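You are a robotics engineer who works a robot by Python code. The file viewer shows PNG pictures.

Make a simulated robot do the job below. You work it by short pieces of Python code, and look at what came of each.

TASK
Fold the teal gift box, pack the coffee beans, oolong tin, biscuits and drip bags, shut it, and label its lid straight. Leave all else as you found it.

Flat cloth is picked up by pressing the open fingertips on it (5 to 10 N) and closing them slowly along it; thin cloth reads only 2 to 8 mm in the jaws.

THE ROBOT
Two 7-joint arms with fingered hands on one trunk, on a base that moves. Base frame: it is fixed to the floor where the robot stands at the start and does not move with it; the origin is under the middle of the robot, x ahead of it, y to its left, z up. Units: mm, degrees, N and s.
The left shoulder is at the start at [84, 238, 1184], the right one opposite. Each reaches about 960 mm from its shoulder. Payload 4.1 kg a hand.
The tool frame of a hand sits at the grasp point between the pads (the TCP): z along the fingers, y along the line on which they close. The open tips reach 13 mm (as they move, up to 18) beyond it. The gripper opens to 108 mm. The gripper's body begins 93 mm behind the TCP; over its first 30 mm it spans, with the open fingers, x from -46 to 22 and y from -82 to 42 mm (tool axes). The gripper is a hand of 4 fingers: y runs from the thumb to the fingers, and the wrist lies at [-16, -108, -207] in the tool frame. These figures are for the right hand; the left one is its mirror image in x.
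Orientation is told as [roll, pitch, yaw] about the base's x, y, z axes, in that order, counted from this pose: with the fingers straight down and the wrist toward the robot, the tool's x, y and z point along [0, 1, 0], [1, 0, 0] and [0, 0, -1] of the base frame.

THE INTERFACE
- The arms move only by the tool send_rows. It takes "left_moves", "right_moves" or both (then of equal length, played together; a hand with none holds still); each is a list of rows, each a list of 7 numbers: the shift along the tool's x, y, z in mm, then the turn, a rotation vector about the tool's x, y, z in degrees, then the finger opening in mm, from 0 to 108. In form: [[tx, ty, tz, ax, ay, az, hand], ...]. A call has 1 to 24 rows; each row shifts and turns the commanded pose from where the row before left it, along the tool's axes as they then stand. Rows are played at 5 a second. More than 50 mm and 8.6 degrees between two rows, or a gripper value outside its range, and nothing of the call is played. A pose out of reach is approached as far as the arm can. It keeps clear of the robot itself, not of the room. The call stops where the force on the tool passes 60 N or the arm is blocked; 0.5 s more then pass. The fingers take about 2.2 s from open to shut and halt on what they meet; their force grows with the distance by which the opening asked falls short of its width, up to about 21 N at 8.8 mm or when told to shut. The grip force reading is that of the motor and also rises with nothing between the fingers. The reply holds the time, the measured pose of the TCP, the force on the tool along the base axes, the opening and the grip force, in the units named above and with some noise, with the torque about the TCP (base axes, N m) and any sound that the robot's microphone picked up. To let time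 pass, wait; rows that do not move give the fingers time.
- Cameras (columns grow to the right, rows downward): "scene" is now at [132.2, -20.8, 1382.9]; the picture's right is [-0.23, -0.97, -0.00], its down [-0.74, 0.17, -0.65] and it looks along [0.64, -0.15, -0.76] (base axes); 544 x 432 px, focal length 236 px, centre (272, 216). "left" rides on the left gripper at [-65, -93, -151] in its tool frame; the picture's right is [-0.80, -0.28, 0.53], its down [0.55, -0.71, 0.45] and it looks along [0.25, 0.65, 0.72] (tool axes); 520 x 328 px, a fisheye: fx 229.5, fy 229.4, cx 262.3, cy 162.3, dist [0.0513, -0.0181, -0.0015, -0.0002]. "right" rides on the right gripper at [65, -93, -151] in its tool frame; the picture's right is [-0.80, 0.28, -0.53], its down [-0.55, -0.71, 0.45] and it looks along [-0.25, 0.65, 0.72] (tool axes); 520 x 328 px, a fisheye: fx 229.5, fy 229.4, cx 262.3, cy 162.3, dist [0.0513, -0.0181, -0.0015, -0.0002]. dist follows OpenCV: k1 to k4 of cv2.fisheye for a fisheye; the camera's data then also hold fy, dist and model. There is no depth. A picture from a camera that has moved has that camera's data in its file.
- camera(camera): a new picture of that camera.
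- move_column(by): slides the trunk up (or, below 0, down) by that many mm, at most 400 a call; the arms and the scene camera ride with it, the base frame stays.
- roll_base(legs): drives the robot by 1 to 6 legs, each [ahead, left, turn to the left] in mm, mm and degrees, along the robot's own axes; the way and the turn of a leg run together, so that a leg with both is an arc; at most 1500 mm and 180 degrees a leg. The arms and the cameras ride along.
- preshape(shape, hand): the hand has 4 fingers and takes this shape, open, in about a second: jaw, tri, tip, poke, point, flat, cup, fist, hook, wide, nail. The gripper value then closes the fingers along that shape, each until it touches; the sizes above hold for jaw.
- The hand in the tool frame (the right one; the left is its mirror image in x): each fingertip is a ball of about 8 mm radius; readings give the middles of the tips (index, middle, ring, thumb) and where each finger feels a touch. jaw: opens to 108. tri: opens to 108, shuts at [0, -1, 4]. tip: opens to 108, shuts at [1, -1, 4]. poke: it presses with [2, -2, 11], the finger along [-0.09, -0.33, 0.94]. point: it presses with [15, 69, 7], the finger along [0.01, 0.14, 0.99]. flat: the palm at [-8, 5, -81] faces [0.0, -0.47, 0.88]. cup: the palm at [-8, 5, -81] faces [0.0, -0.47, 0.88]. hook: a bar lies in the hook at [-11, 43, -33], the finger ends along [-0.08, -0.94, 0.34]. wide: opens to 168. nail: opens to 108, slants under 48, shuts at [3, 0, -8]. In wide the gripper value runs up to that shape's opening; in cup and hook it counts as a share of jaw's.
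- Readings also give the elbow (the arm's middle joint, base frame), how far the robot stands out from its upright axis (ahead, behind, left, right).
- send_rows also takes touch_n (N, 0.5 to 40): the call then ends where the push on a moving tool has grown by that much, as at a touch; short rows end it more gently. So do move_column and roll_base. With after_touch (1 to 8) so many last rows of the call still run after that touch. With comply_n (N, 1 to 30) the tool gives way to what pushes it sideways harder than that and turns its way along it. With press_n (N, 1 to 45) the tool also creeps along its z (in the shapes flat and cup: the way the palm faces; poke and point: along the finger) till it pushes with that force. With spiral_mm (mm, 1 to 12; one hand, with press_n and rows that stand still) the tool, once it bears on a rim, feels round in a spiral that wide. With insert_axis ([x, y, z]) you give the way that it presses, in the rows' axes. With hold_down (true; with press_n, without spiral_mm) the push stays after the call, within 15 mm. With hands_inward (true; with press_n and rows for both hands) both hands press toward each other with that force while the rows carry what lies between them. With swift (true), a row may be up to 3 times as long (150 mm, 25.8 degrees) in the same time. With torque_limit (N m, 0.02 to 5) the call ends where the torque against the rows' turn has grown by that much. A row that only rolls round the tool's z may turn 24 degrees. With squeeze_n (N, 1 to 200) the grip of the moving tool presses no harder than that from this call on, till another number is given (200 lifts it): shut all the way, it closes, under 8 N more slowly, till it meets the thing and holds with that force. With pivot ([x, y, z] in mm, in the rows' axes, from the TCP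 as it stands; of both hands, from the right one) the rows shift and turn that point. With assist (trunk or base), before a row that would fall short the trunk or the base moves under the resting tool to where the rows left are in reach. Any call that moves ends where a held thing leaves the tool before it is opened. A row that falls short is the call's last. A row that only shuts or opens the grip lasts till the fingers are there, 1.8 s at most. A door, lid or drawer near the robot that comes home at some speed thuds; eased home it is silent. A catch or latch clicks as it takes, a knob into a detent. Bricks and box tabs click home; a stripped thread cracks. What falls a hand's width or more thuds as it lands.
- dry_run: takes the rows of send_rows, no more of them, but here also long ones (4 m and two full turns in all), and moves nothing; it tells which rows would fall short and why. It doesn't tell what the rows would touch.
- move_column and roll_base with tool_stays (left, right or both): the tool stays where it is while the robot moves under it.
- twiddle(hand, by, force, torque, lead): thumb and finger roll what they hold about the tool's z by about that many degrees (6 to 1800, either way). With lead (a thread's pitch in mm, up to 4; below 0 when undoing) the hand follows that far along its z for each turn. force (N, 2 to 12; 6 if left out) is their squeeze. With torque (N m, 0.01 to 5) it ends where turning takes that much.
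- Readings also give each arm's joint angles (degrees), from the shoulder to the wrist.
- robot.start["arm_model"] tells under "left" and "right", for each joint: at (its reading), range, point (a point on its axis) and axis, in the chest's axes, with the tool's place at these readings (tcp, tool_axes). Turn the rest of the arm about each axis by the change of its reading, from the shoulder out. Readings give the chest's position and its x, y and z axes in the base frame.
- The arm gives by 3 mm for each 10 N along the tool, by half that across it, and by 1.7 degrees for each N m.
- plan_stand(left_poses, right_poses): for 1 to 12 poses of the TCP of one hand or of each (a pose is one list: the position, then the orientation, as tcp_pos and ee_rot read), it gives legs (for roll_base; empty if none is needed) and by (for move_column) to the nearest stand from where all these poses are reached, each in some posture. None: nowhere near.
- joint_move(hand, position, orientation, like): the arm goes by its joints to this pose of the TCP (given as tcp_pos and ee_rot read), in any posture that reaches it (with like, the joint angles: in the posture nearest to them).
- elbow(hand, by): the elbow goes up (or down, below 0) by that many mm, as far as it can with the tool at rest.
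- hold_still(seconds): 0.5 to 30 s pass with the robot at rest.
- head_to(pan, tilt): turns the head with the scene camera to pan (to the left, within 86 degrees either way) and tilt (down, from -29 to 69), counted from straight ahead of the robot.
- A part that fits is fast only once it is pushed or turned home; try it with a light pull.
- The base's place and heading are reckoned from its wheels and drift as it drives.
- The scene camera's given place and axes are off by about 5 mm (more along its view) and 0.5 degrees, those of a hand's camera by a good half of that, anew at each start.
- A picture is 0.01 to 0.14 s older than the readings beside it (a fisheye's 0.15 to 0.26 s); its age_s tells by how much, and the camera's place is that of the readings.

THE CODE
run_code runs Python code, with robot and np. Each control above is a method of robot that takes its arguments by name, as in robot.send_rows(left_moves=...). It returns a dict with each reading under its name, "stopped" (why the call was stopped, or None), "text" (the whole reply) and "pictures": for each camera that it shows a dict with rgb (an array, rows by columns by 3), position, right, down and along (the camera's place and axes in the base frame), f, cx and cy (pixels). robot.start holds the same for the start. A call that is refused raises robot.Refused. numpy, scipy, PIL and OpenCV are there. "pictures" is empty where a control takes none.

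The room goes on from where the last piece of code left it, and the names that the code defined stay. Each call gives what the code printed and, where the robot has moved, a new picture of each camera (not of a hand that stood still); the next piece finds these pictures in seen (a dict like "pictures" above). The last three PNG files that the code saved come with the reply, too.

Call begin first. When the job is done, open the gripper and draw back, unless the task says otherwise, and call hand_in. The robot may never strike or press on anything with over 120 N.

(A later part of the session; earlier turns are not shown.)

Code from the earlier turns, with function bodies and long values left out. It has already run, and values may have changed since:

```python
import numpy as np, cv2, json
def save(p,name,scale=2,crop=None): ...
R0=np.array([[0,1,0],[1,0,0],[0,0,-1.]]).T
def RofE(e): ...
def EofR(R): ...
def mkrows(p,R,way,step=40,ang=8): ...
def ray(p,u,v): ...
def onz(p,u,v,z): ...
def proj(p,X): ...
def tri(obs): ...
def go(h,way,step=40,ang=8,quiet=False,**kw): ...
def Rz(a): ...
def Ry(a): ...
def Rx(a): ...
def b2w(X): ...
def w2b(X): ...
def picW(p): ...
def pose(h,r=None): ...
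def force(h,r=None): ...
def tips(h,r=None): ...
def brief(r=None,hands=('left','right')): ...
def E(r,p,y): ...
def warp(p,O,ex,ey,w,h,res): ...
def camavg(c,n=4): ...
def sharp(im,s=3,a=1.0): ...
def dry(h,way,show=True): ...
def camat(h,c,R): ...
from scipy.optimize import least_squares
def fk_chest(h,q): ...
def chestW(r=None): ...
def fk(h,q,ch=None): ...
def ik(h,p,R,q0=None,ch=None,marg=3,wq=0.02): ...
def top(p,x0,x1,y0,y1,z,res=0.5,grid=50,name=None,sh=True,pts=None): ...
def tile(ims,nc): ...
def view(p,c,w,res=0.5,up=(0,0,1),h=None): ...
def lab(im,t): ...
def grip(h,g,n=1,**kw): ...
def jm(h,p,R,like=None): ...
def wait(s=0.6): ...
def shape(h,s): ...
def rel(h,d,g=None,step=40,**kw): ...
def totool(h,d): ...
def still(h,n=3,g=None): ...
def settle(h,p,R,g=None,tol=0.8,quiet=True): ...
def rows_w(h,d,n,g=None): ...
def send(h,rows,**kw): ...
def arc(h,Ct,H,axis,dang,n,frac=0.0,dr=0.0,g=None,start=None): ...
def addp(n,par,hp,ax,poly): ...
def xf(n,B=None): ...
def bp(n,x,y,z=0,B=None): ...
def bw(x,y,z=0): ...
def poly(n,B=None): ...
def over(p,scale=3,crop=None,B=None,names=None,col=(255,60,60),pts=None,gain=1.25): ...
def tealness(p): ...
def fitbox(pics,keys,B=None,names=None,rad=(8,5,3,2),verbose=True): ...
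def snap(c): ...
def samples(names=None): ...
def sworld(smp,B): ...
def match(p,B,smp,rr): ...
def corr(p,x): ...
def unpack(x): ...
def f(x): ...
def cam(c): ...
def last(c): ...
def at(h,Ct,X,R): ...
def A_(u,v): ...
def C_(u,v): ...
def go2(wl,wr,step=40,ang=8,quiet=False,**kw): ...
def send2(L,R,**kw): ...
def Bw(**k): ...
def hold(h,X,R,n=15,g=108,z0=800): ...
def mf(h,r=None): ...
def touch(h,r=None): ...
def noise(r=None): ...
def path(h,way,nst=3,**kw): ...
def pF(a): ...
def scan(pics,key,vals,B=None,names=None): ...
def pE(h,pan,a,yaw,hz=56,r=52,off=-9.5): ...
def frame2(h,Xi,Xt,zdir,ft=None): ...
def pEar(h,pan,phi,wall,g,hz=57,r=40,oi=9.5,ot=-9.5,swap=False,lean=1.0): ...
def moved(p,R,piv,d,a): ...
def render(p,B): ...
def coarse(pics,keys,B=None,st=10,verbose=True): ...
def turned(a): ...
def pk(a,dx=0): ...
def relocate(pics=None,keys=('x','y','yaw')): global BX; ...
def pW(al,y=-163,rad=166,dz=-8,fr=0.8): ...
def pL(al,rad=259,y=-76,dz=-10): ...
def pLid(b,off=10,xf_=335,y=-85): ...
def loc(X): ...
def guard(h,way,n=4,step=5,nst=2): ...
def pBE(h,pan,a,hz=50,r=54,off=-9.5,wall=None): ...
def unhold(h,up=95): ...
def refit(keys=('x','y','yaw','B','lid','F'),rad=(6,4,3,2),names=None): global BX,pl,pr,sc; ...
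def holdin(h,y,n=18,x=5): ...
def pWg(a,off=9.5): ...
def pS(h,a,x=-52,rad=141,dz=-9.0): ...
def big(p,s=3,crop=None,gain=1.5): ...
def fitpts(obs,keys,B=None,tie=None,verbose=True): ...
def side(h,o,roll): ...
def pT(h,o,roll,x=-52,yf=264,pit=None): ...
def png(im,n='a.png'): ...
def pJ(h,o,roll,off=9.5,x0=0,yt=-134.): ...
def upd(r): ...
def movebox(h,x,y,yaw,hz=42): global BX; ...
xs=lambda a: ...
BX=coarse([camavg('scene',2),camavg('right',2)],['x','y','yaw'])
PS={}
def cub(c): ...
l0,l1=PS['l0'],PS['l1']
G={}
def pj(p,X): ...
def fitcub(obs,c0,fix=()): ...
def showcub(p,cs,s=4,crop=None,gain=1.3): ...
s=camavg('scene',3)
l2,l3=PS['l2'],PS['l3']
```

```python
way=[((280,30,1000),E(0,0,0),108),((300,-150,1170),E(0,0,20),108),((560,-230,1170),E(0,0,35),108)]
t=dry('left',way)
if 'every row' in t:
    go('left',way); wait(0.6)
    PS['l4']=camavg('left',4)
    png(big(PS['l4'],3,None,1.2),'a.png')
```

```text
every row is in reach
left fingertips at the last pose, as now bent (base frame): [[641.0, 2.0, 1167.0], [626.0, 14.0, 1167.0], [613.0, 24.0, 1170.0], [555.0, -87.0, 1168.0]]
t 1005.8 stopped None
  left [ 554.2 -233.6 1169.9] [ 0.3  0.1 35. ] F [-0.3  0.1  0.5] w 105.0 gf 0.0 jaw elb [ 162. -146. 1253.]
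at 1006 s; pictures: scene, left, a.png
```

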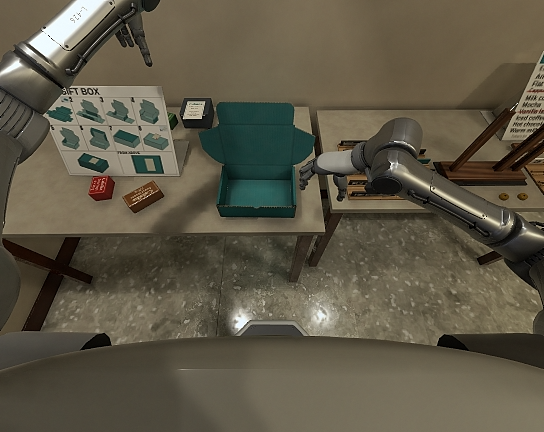

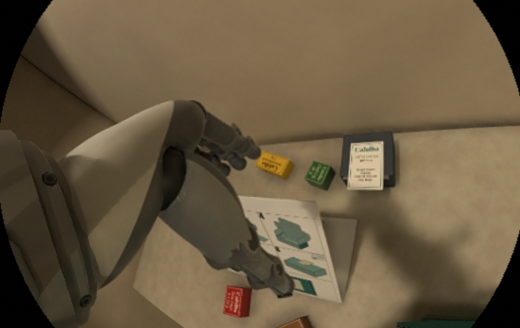

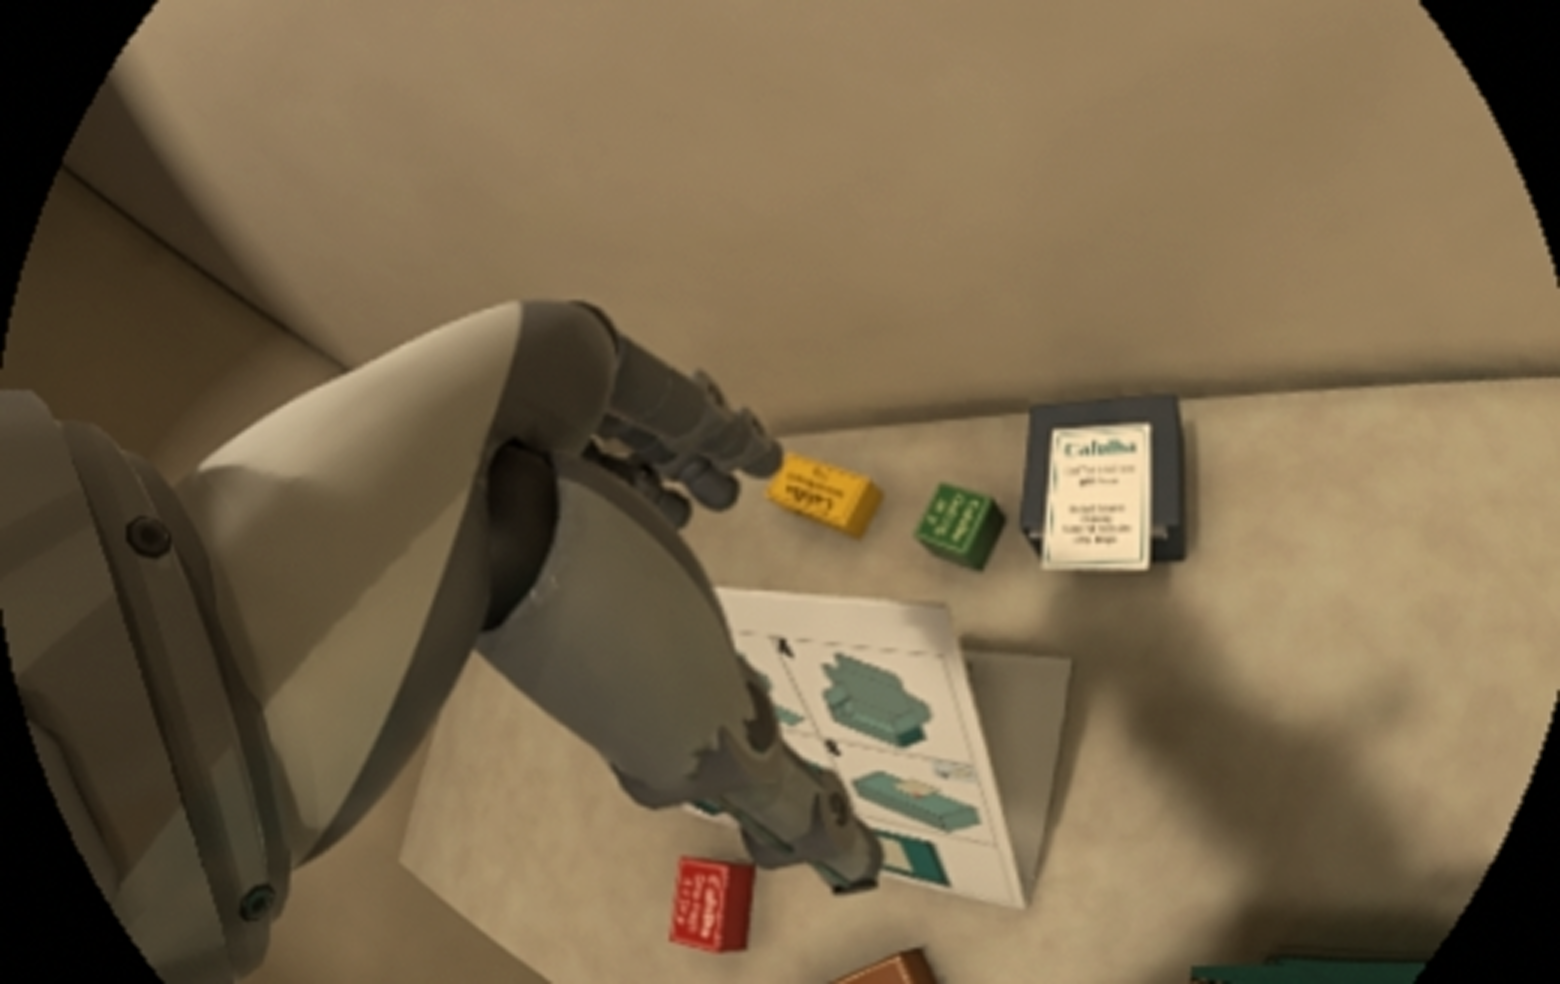

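```python
way=[((540,-60,1150),E(0,0,65),108)]
t=dry('left',way)
if 'every row' in t:
    go('left',way); wait(0.6)
    PS['l5']=camavg('left',4)
    png(big(PS['l5'],3,None,1.2),'a.png')
png(big(PS['l4'],10,(245,125,405,200),1.2),'b.png')
```

```text
every row is in reach
left fingertips at the last pose, as now bent (base frame): [[545.0, 177.0, 1149.0], [526.0, 179.0, 1149.0], [509.0, 182.0, 1152.0], [515.0, 56.0, 1151.0]]
t 1008.4 stopped None
  left [ 540.8  -60.5 1152.6] [ 0.  -0.2 64.7] F [-0.7 -0.3  0.7] w 105.0 gf 0.2 jaw elb [ 148. -118. 1259.]
at 1009 s; pictures: scene, left, a.png, b.png
```

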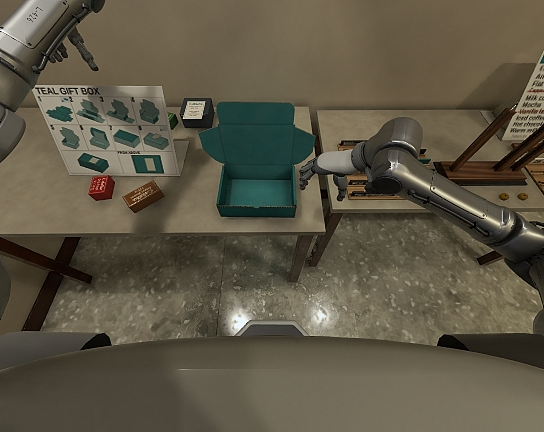

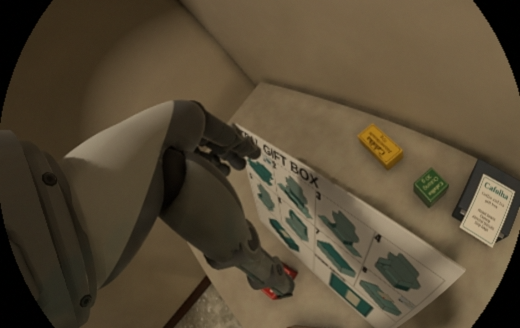

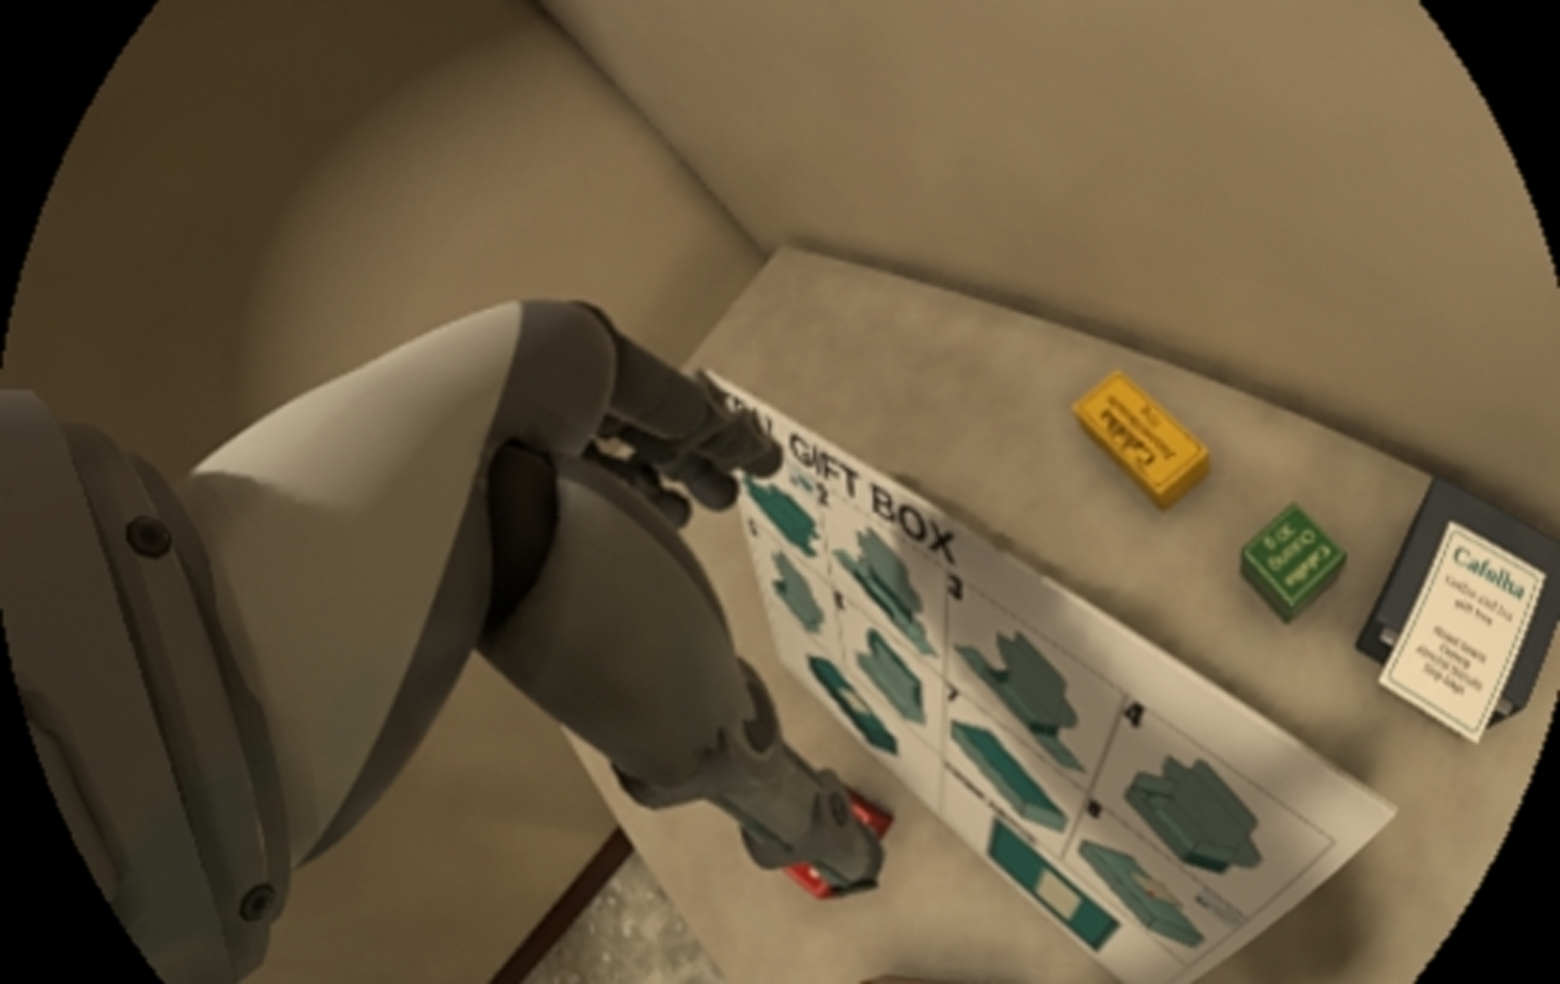

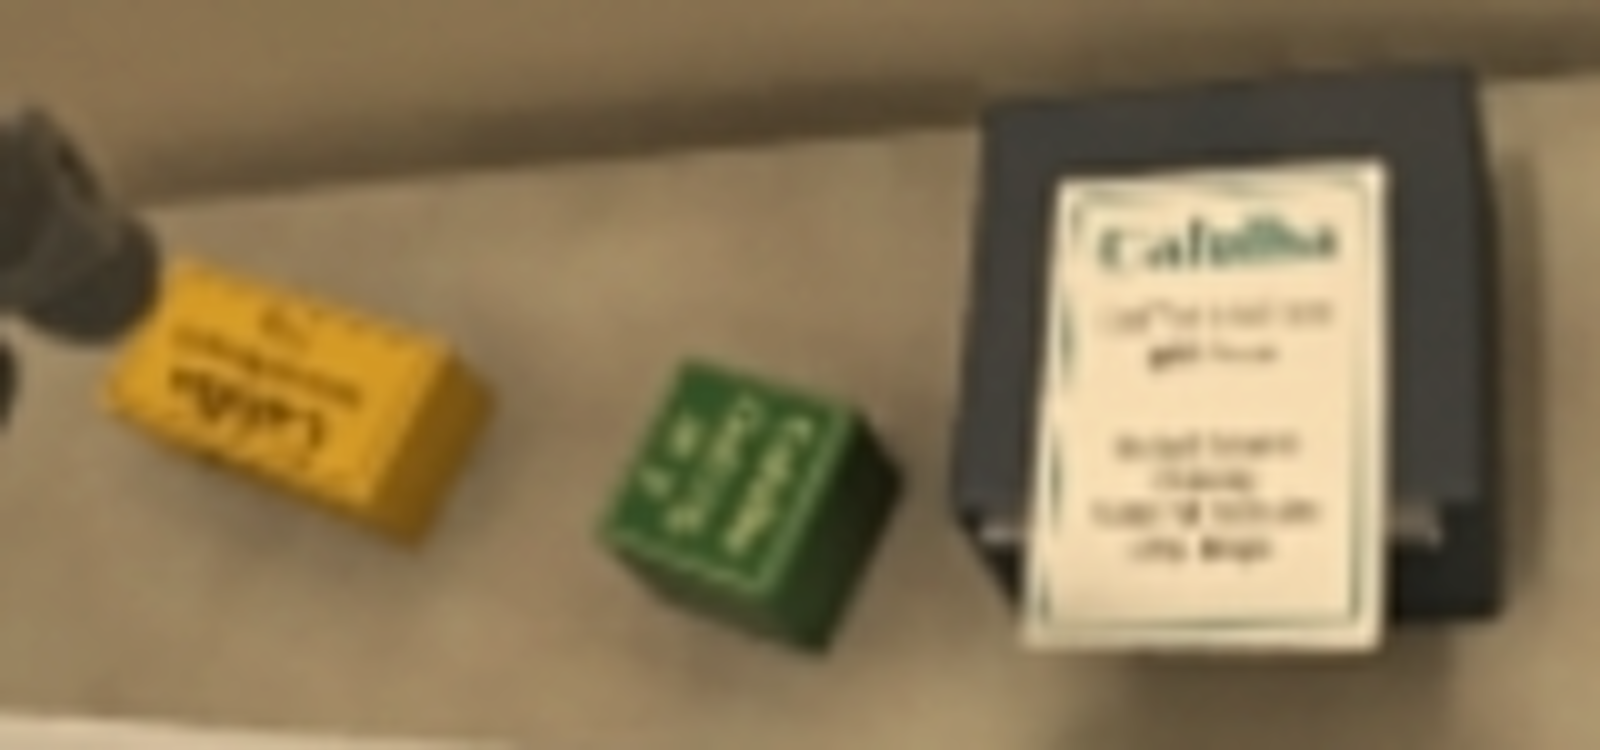

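```python
l4,l5=PS['l4'],PS['l5']
def c4(u,v): return (l4,u+2450,v+1250,10)
G['bisc']=fitcub([c4(178,255),c4(447,340),c4(372,507),c4(100,398),c4(500,400),c4(418,553),(l5,1118,370,3),(l5,1071,407,3),(l5,1205,446,3),(l5,1156,493,3),(l5,1165,510,3),(l5,1211,468,3)],[785,35,70,105,50,35])
G['tin']=fitcub([c4(690,353),c4(858,402),c4(775,600),c4(594,535),c4(907,477),c4(824,657),(l5,1295,501,3),(l5,1346,551,3),(l5,1290,604,3),(l5,1241,553,3),(l5,1288,625,3)],[745,-120,-20,55,55,50])
G['disp']=fitcub([c4(985,108),c4(1478,68),c4(1486,503),c4(950,515),c4(1507,615),(l5,1435,476,3),(l5,1356,640,3),(l5,1528,706,3)],[780,-250,0,120,115,70])
LB=[tri([(l4,245+u/10-.45,125+v/10-.45),(l5,a/3-.33,b/3-.33)]) for u,v,a,b in[(1058,177,1451,519),(1388,160,1547,570),(1384,650,1477,744),(1020,650,1379,682)]]
print(LB)
png(showcub(l4,[G['bisc'],G['tin'],G['disp']],8),'a.png');png(showcub(l5,[G['bisc'],G['tin'],G['disp']],7),'b.png')
print([tri([(l4,a/3-.33,b/3-.33),(l5,c/3-.33,d/3-.33)]) for a,b,c,d in [(948,603,1397,811)]])
```

```text
[788.8  26.9  70.8 108.   52.4  35.2] rms 0.63 [1, 2, 3, 0, 6, 7, 1, 0, 2, 3, 7, 6]
[ 746.1 -127.9  -18.3   53.9   50.7   47.3] rms 0.56 [0, 1, 2, 3, 5, 6, 0, 1, 2, 3, 6]
[ 775.8 -255.5   -1.2  104.9  119.4   71.9] rms 1.09 [0, 1, 2, 3, 6, 0, 7, 2]
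[(array([ 798.27, -218.  ,  866.8 ]), [0.9, 0.9]), (array([ 800.03, -294.05,  862.22]), [2.4, 2.4]), (array([ 684.91, -292.66,  860.33]), [1.5, 1.5]), (array([ 684.01, -216.9 ,  866.15]), [1.8, 1.8])]
[(array([ 598.44, -226.88, 1048.25]), [0.5, 0.5])]
at 1009 s; pictures: a.png, b.png
```

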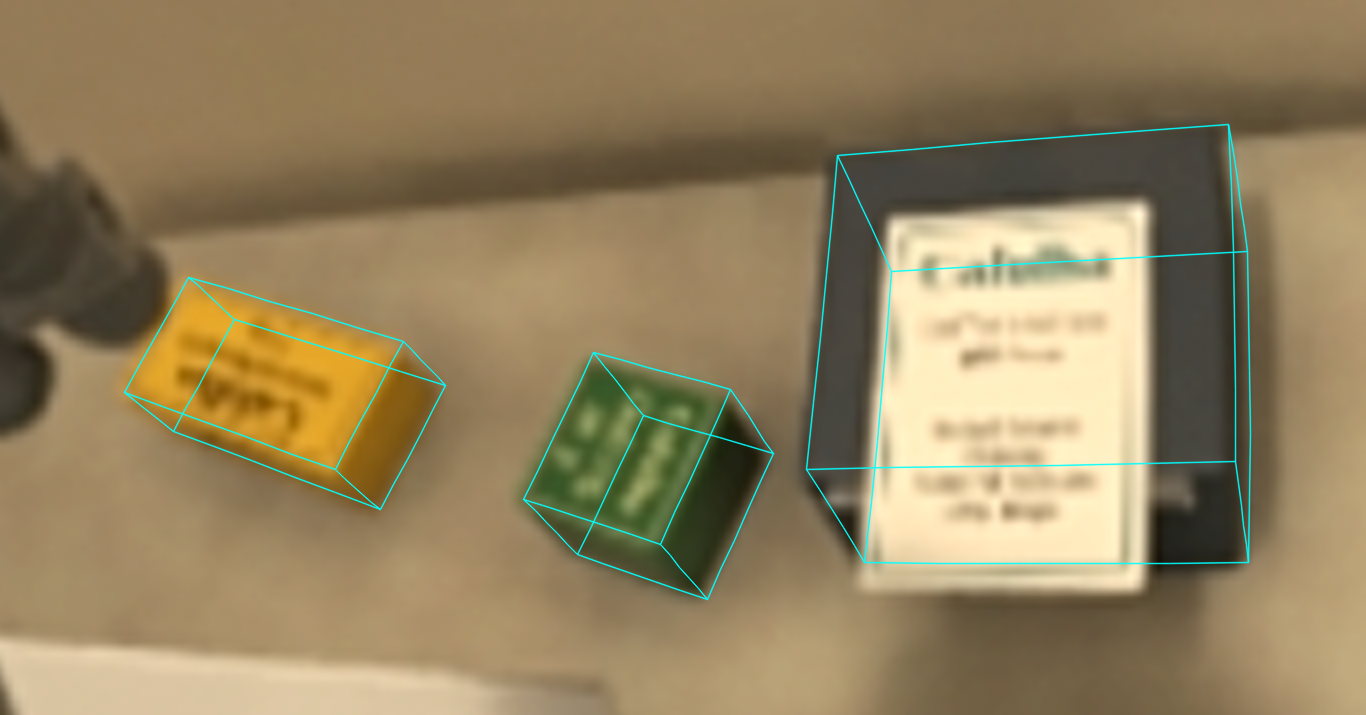

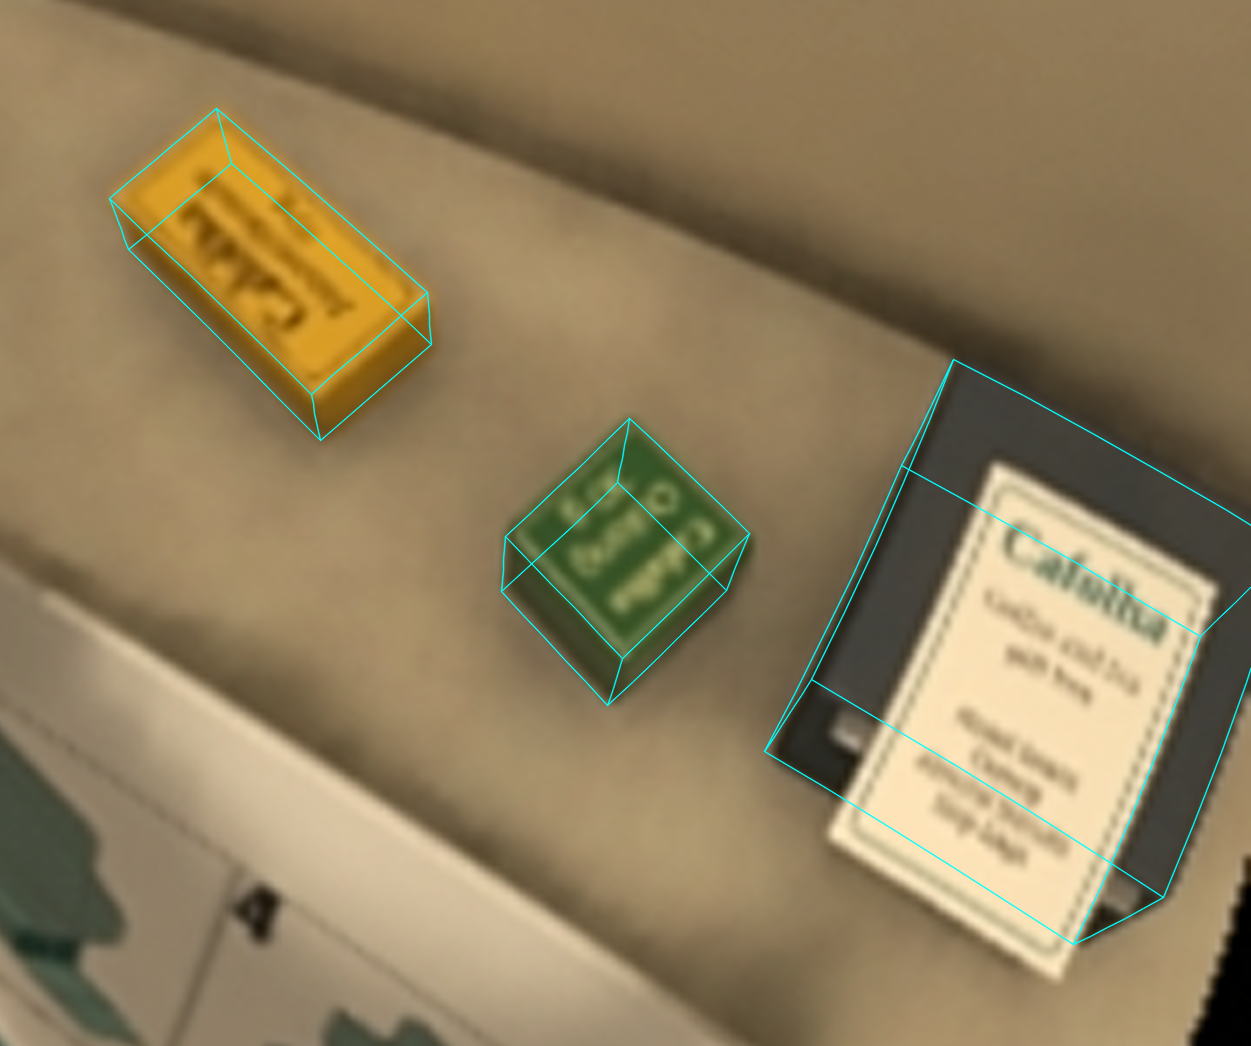

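```python
c=G['beans']; Rg=E(0,0,c[2]+90)
pg=at('left',[6,0,0],[c[0],c[1],812],Rg); print(pg)
go('left',[((330,-110,1150),E(0,0,45),108),(pg+[-20,0,110],Rg,85)],quiet=True)
settle('left',pg+[0,0,45],Rg,85)
a=camavg('left',2)
r=guard('left',[(pg,Rg,85)],n=3,step=6); print(r['stopped'])
r=grip('left',0,3,squeeze_n=12); brief(hands=('left',)); print(touch('left'))
png(showcub(a,[c],4,(150,60,420,328)),'a.png')
```

```text
[ 349.02 -122.74  812.  ]
None
t 1019.7 stopped None
  left [ 348.1 -121.9  811.4] [ 0.   0.3 38.8] F [ 0.1 -0.1 -0.2] w 51.7 gf 12.1 jaw elb [ -44.  -25. 1094.]
   > left_touch: [[-8.7, 28.1, 4.1], [9.9, 28.7, 3.0], [26.6, 28.1, 0.5], [2.9, -30.4, 2.5]]
left_touch: [[-8.7, 28.1, 4.1], [9.9, 28.7, 3.0], [26.6, 28.1, 0.5], [2.9, -30.4, 2.5]]
at 1020 s; pictures: scene, left, a.png
```

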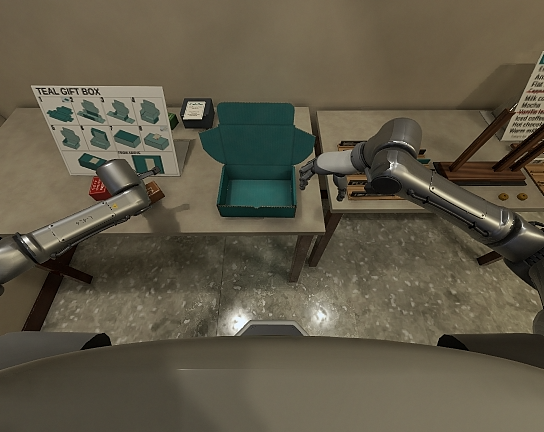

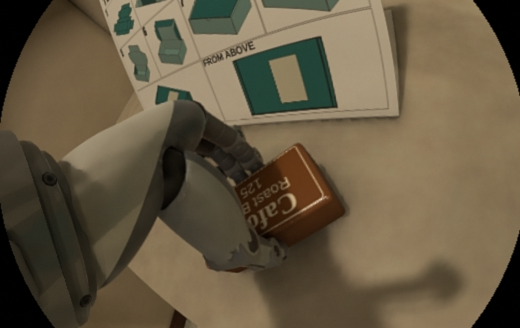

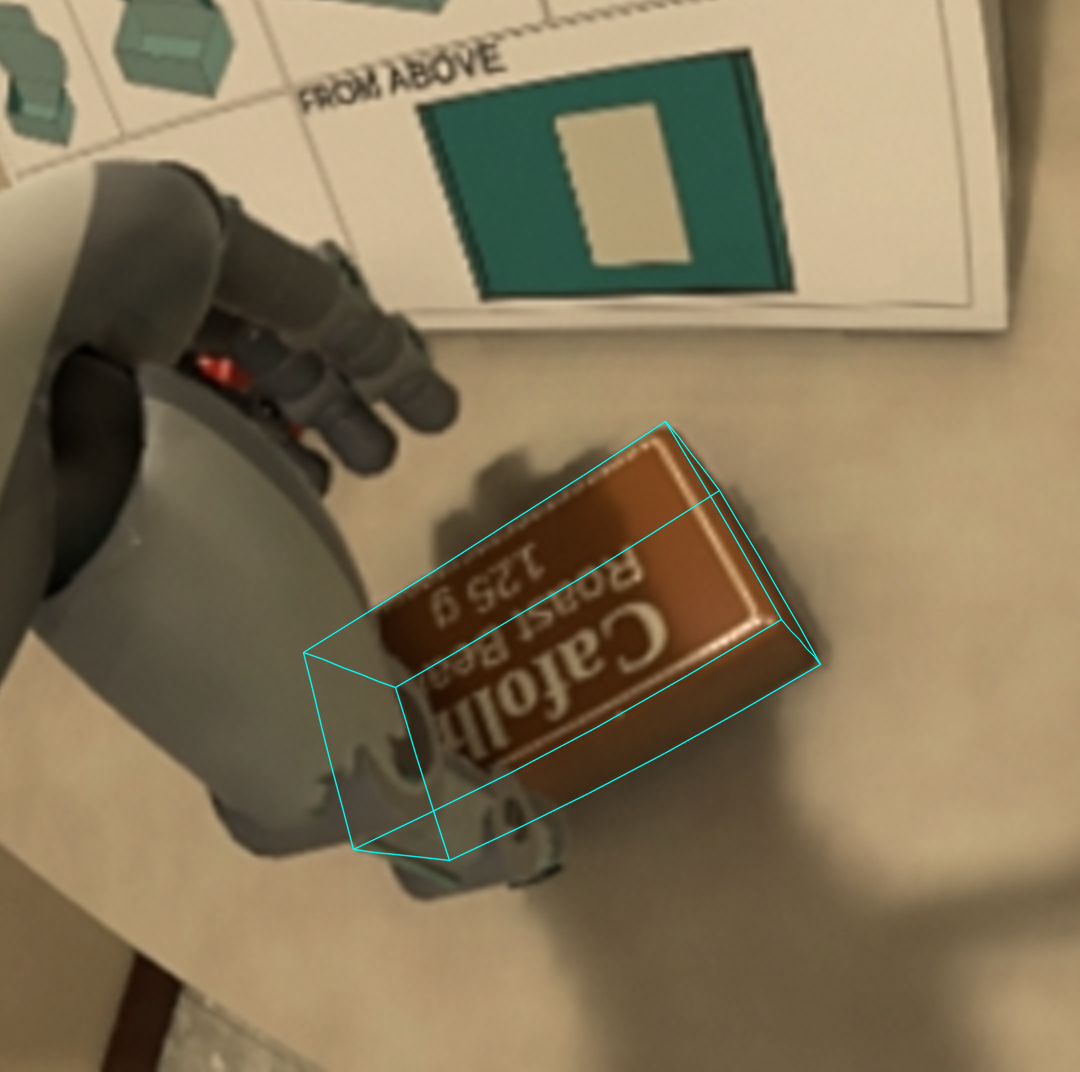

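```python
PS['card1']=a; PS['card2']=camavg('left',4)
pick={'beans':pose('left')}
r=rel('left',[0,0,30],step=10,quiet=True); wait(0.6); print(mf('left'))
go('left',[((320,-130,960),E(0,0,20),0),((230,-400,1040),E(0,0,-18),0)],step=25,ang=6); wait(0.6)
b=camavg('right',3); p,R=pose('left'); print(b['position'],tips('left'))
im=warp(b,p+R@np.array([0,-120,-170]),R[:,1],R[:,2],240,240,0.25); im=np.ascontiguousarray(np.clip(im*1.3,0,255).astype(np.uint8))
for k in range(-120,121,20):
    cv2.line(im,((k+120)*4,0),((k+120)*4,960),(255,255,0),1); cv2.putText(im,str(k),((k+120)*4+2,12),0,0.45,(255,255,0),1)
for k in range(-160,70,20):
    cv2.line(im,(0,(k+170)*4),(960,(k+170)*4),(255,255,0),1); cv2.putText(im,str(k),(2,(k+170)*4-2),0,0.45,(255,255,0),1)
png(im,'a.png'); png(big(b,2),'b.png')
```

```text
[ 0.1  0.  -1.1]
t 1026.3 stopped None
  left [ 227.7 -401.1 1037.9] [  0.2   0.  -17.9] F [ 0.4  0.7 -0.6] w 52.0 gf 11.8 jaw elb [  -5. -142. 1012.]
   > left_touch: [[-6.7, 28.2, 4.0], [10.2, 28.3, 4.2], [27.0, 28.1, 0.3], [2.8, -29.5, 2.9]]
[ 135.44 -751.19 1108.56] [[ 256.45 -419.95 1034.27]
 [ 262.29 -401.86 1033.93]
 [ 267.45 -385.89 1037.59]
 [ 194.09 -386.89 1034.61]]
at 1027 s; pictures: scene, left, a.png, b.png
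```

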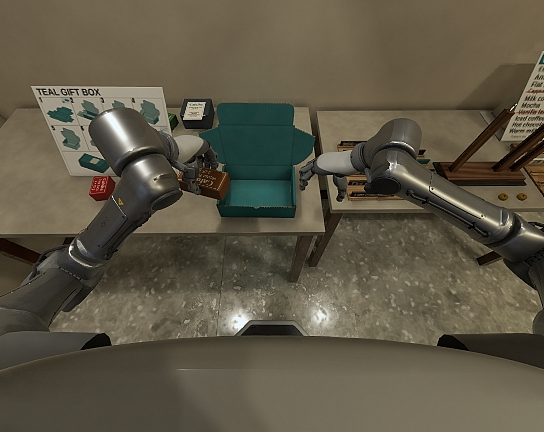

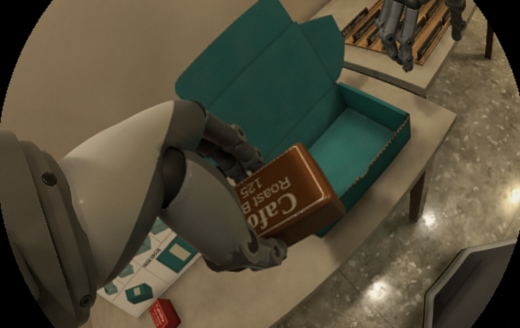

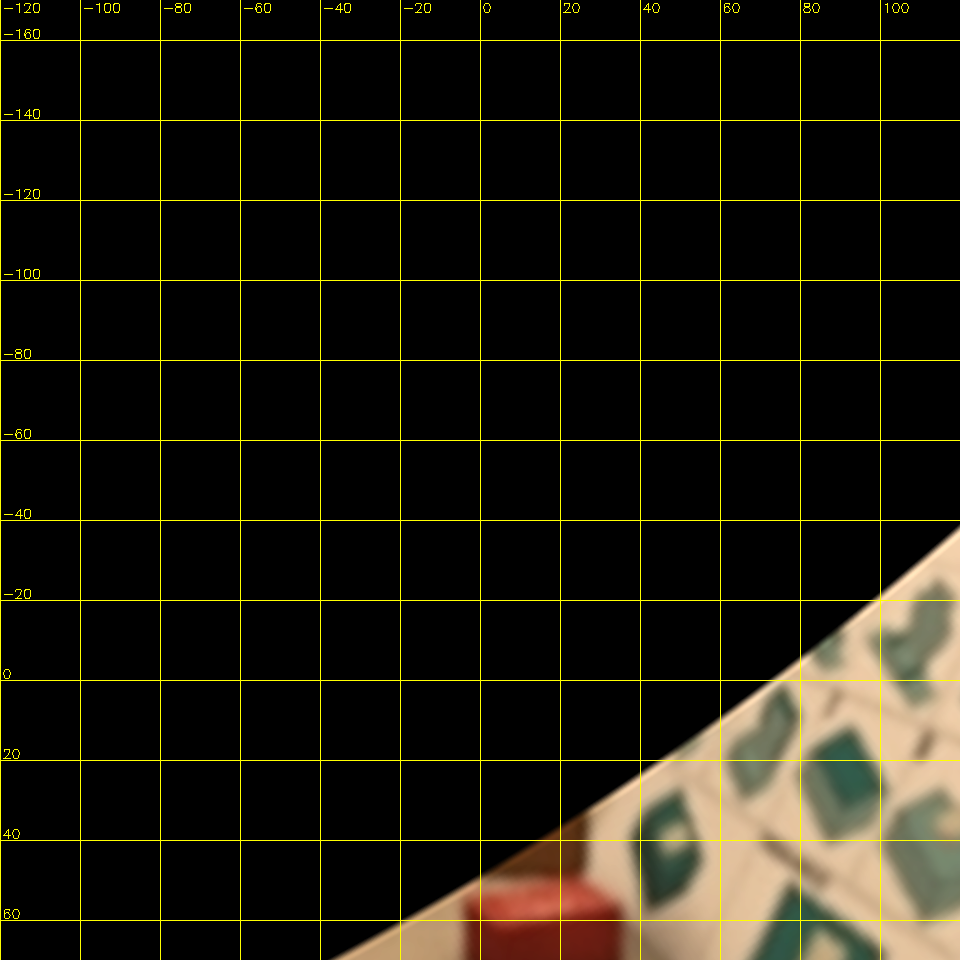

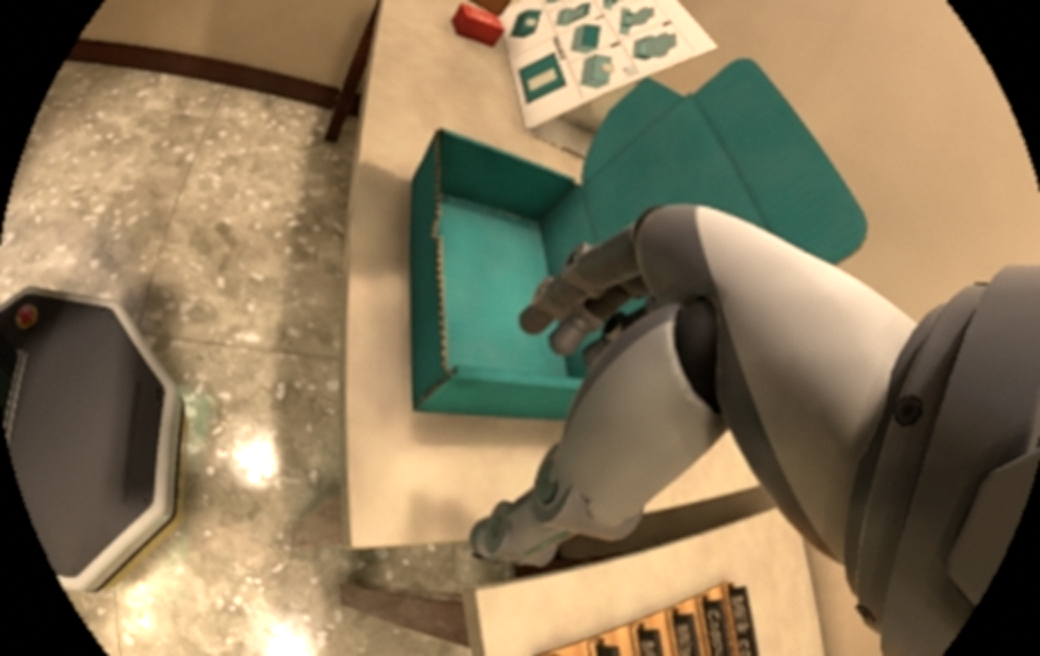

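```python
way=[((220,-700,1000),Rz(50)@Ry(-35)@R0,88)]
t=dry('right',way)
if 'every row' in t:
    go('right',way); 
    go('left',[((230,-400,1040),E(0,0,-24),0)],quiet=True); wait(0.6)
    def profile(b,h='left',xo=0,w=120):
        p,R=pose(h)
        im=warp(b,p+R@np.array([xo,-w,-170]),R[:,1],R[:,2],2*w,240,0.25); im=np.ascontiguousarray(np.clip(im*1.3,0,255).astype(np.uint8)); ov=im.copy()
        for k in range(-w,w+1,20):
            cv2.line(ov,((k+w)*4,0),((k+w)*4,960),(255,255,0),1); cv2.putText(im,str(k),((k+w)*4+2,12),0,0.45,(255,255,0),1)
        for k in range(-160,70,20):
            cv2.line(ov,(0,(k+170)*4),(8*w,(k+170)*4),(255,255,0),1); cv2.putText(im,str(k),(2,(k+170)*4-2),0,0.45,(255,255,0),1)
        print('camera in tool',R.T@(b['position']-p))
        return cv2.addWeighted(im,0.7,ov,0.3,0)
    b=camavg('right',3); png(profile(b),'a.png')
```

```text
every row is in reach
right fingertips at the last pose, as now bent (base frame): [[439.0, -548.0, 1025.0], [456.0, -555.0, 1026.0], [473.0, -562.0, 1029.0], [423.0, -633.0, 968.0]]
t 1029.1 stopped None
  right [ 217.6 -696.9  999.9] [  0.2 -34.9  49.9] F [ 0.4 -0.1  0.6] w 90.3 gf 0.0 jaw elb [ -174. -1063.  1024.]
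   > left_touch: [[-8.6, 27.9, 4.4], [9.1, 28.6, 4.1], [27.1, 27.9, 0.3], [3.6, -29.8, 2.5]]
camera in tool [-418.95    3.47  -31.14]
at 1031 s; pictures: scene, right, left, a.png
```

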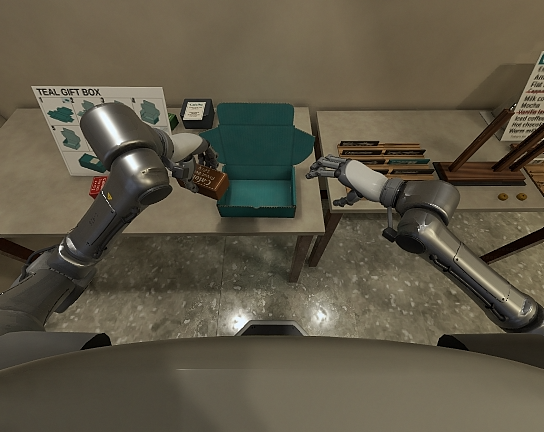

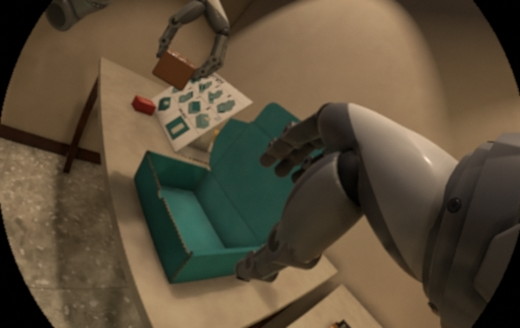

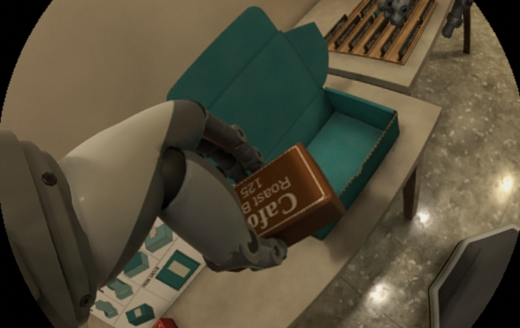

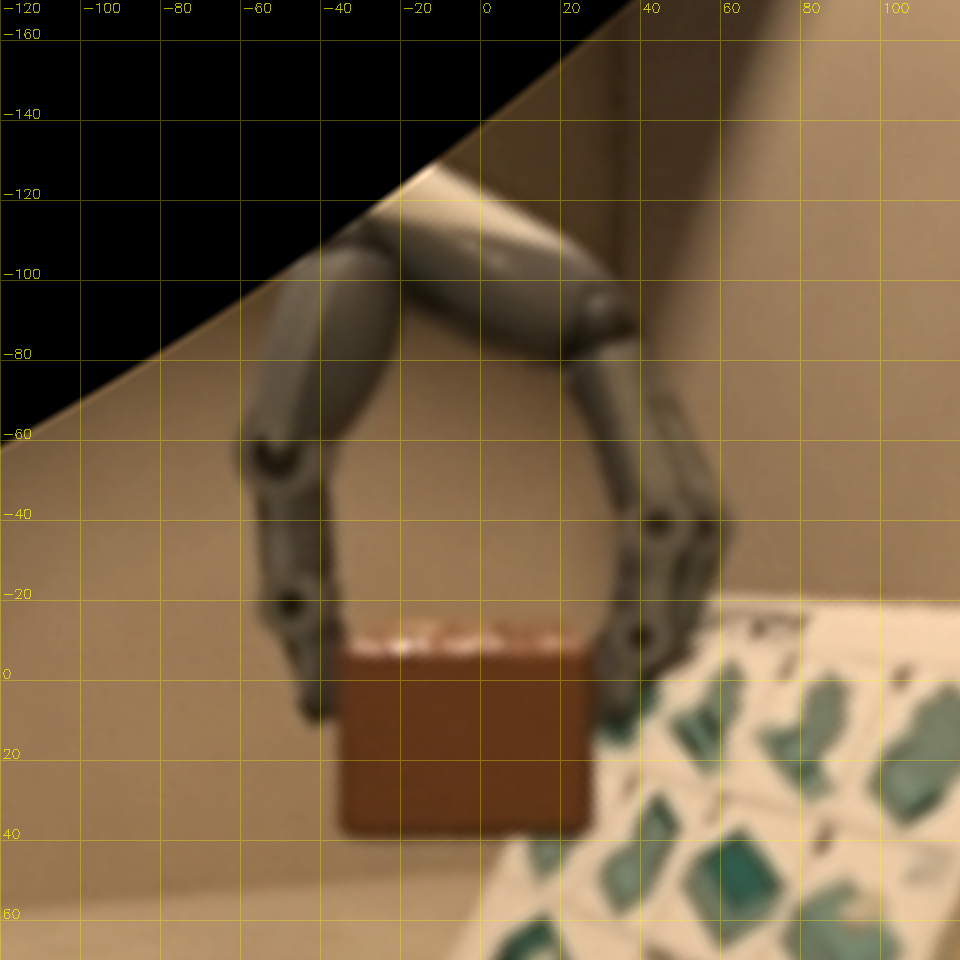

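```python
go('right',[((200,-760,980),Rz(55)@Ry(-12)@R0,88)],quiet=True)
pp,Rp=pick['beans']; c=G['beans']
Ct=Rp.T@(np.array([c[0],c[1],780])-pp); Ct[1]=-0.5; print(Ct)
Rl=E(0,0,-90+BX['yaw'])
def bW(x,y,z): 
    q=bw(x,y,0); return np.array([q[0],q[1],z])
tgt=at('left',Ct,bW(10,-44,783),Rl); print(tgt)
way=[((270,-470,980),E(0,0,-70),0),(tgt+[0,0,95],Rl,0)]
t=dry('left',way+[(tgt,Rl,0)])
if 'every row' in t:
    go('left',way,step=20,ang=5); settle('left',tgt+[0,0,95],Rl,0)
    pics=[camavg('right',2),camavg('left',2),camavg('scene',2)]
    png(over(pics[0],3),'a.png'); png(over(pics[1],3),'b.png')
```

```text
[ 4.81 -0.5  31.4 ]
[ 350.26 -563.04  814.4 ]
every row is in reach
left fingertips at the last pose, as now bent (base frame): [[512.0, -453.0, 810.0], [530.0, -447.0, 810.0], [547.0, -443.0, 814.0], [503.0, -384.0, 811.0]]
t 1036.5 stopped None
  left [ 349.6 -558.8  909.9] [ -0.3  -0.  -91.9] F [-0.5 -0.6 -1.4] w 51.6 gf 11.8 jaw elb [ 108. -228. 1064.]
   > left_touch: [[-8.9, 27.2, 4.3], [10.3, 27.7, 4.2], [25.9, 27.3, -0.1], [2.9, -29.4, 3.8]]
at 1039 s; pictures: scene, right, left, a.png, b.png
```

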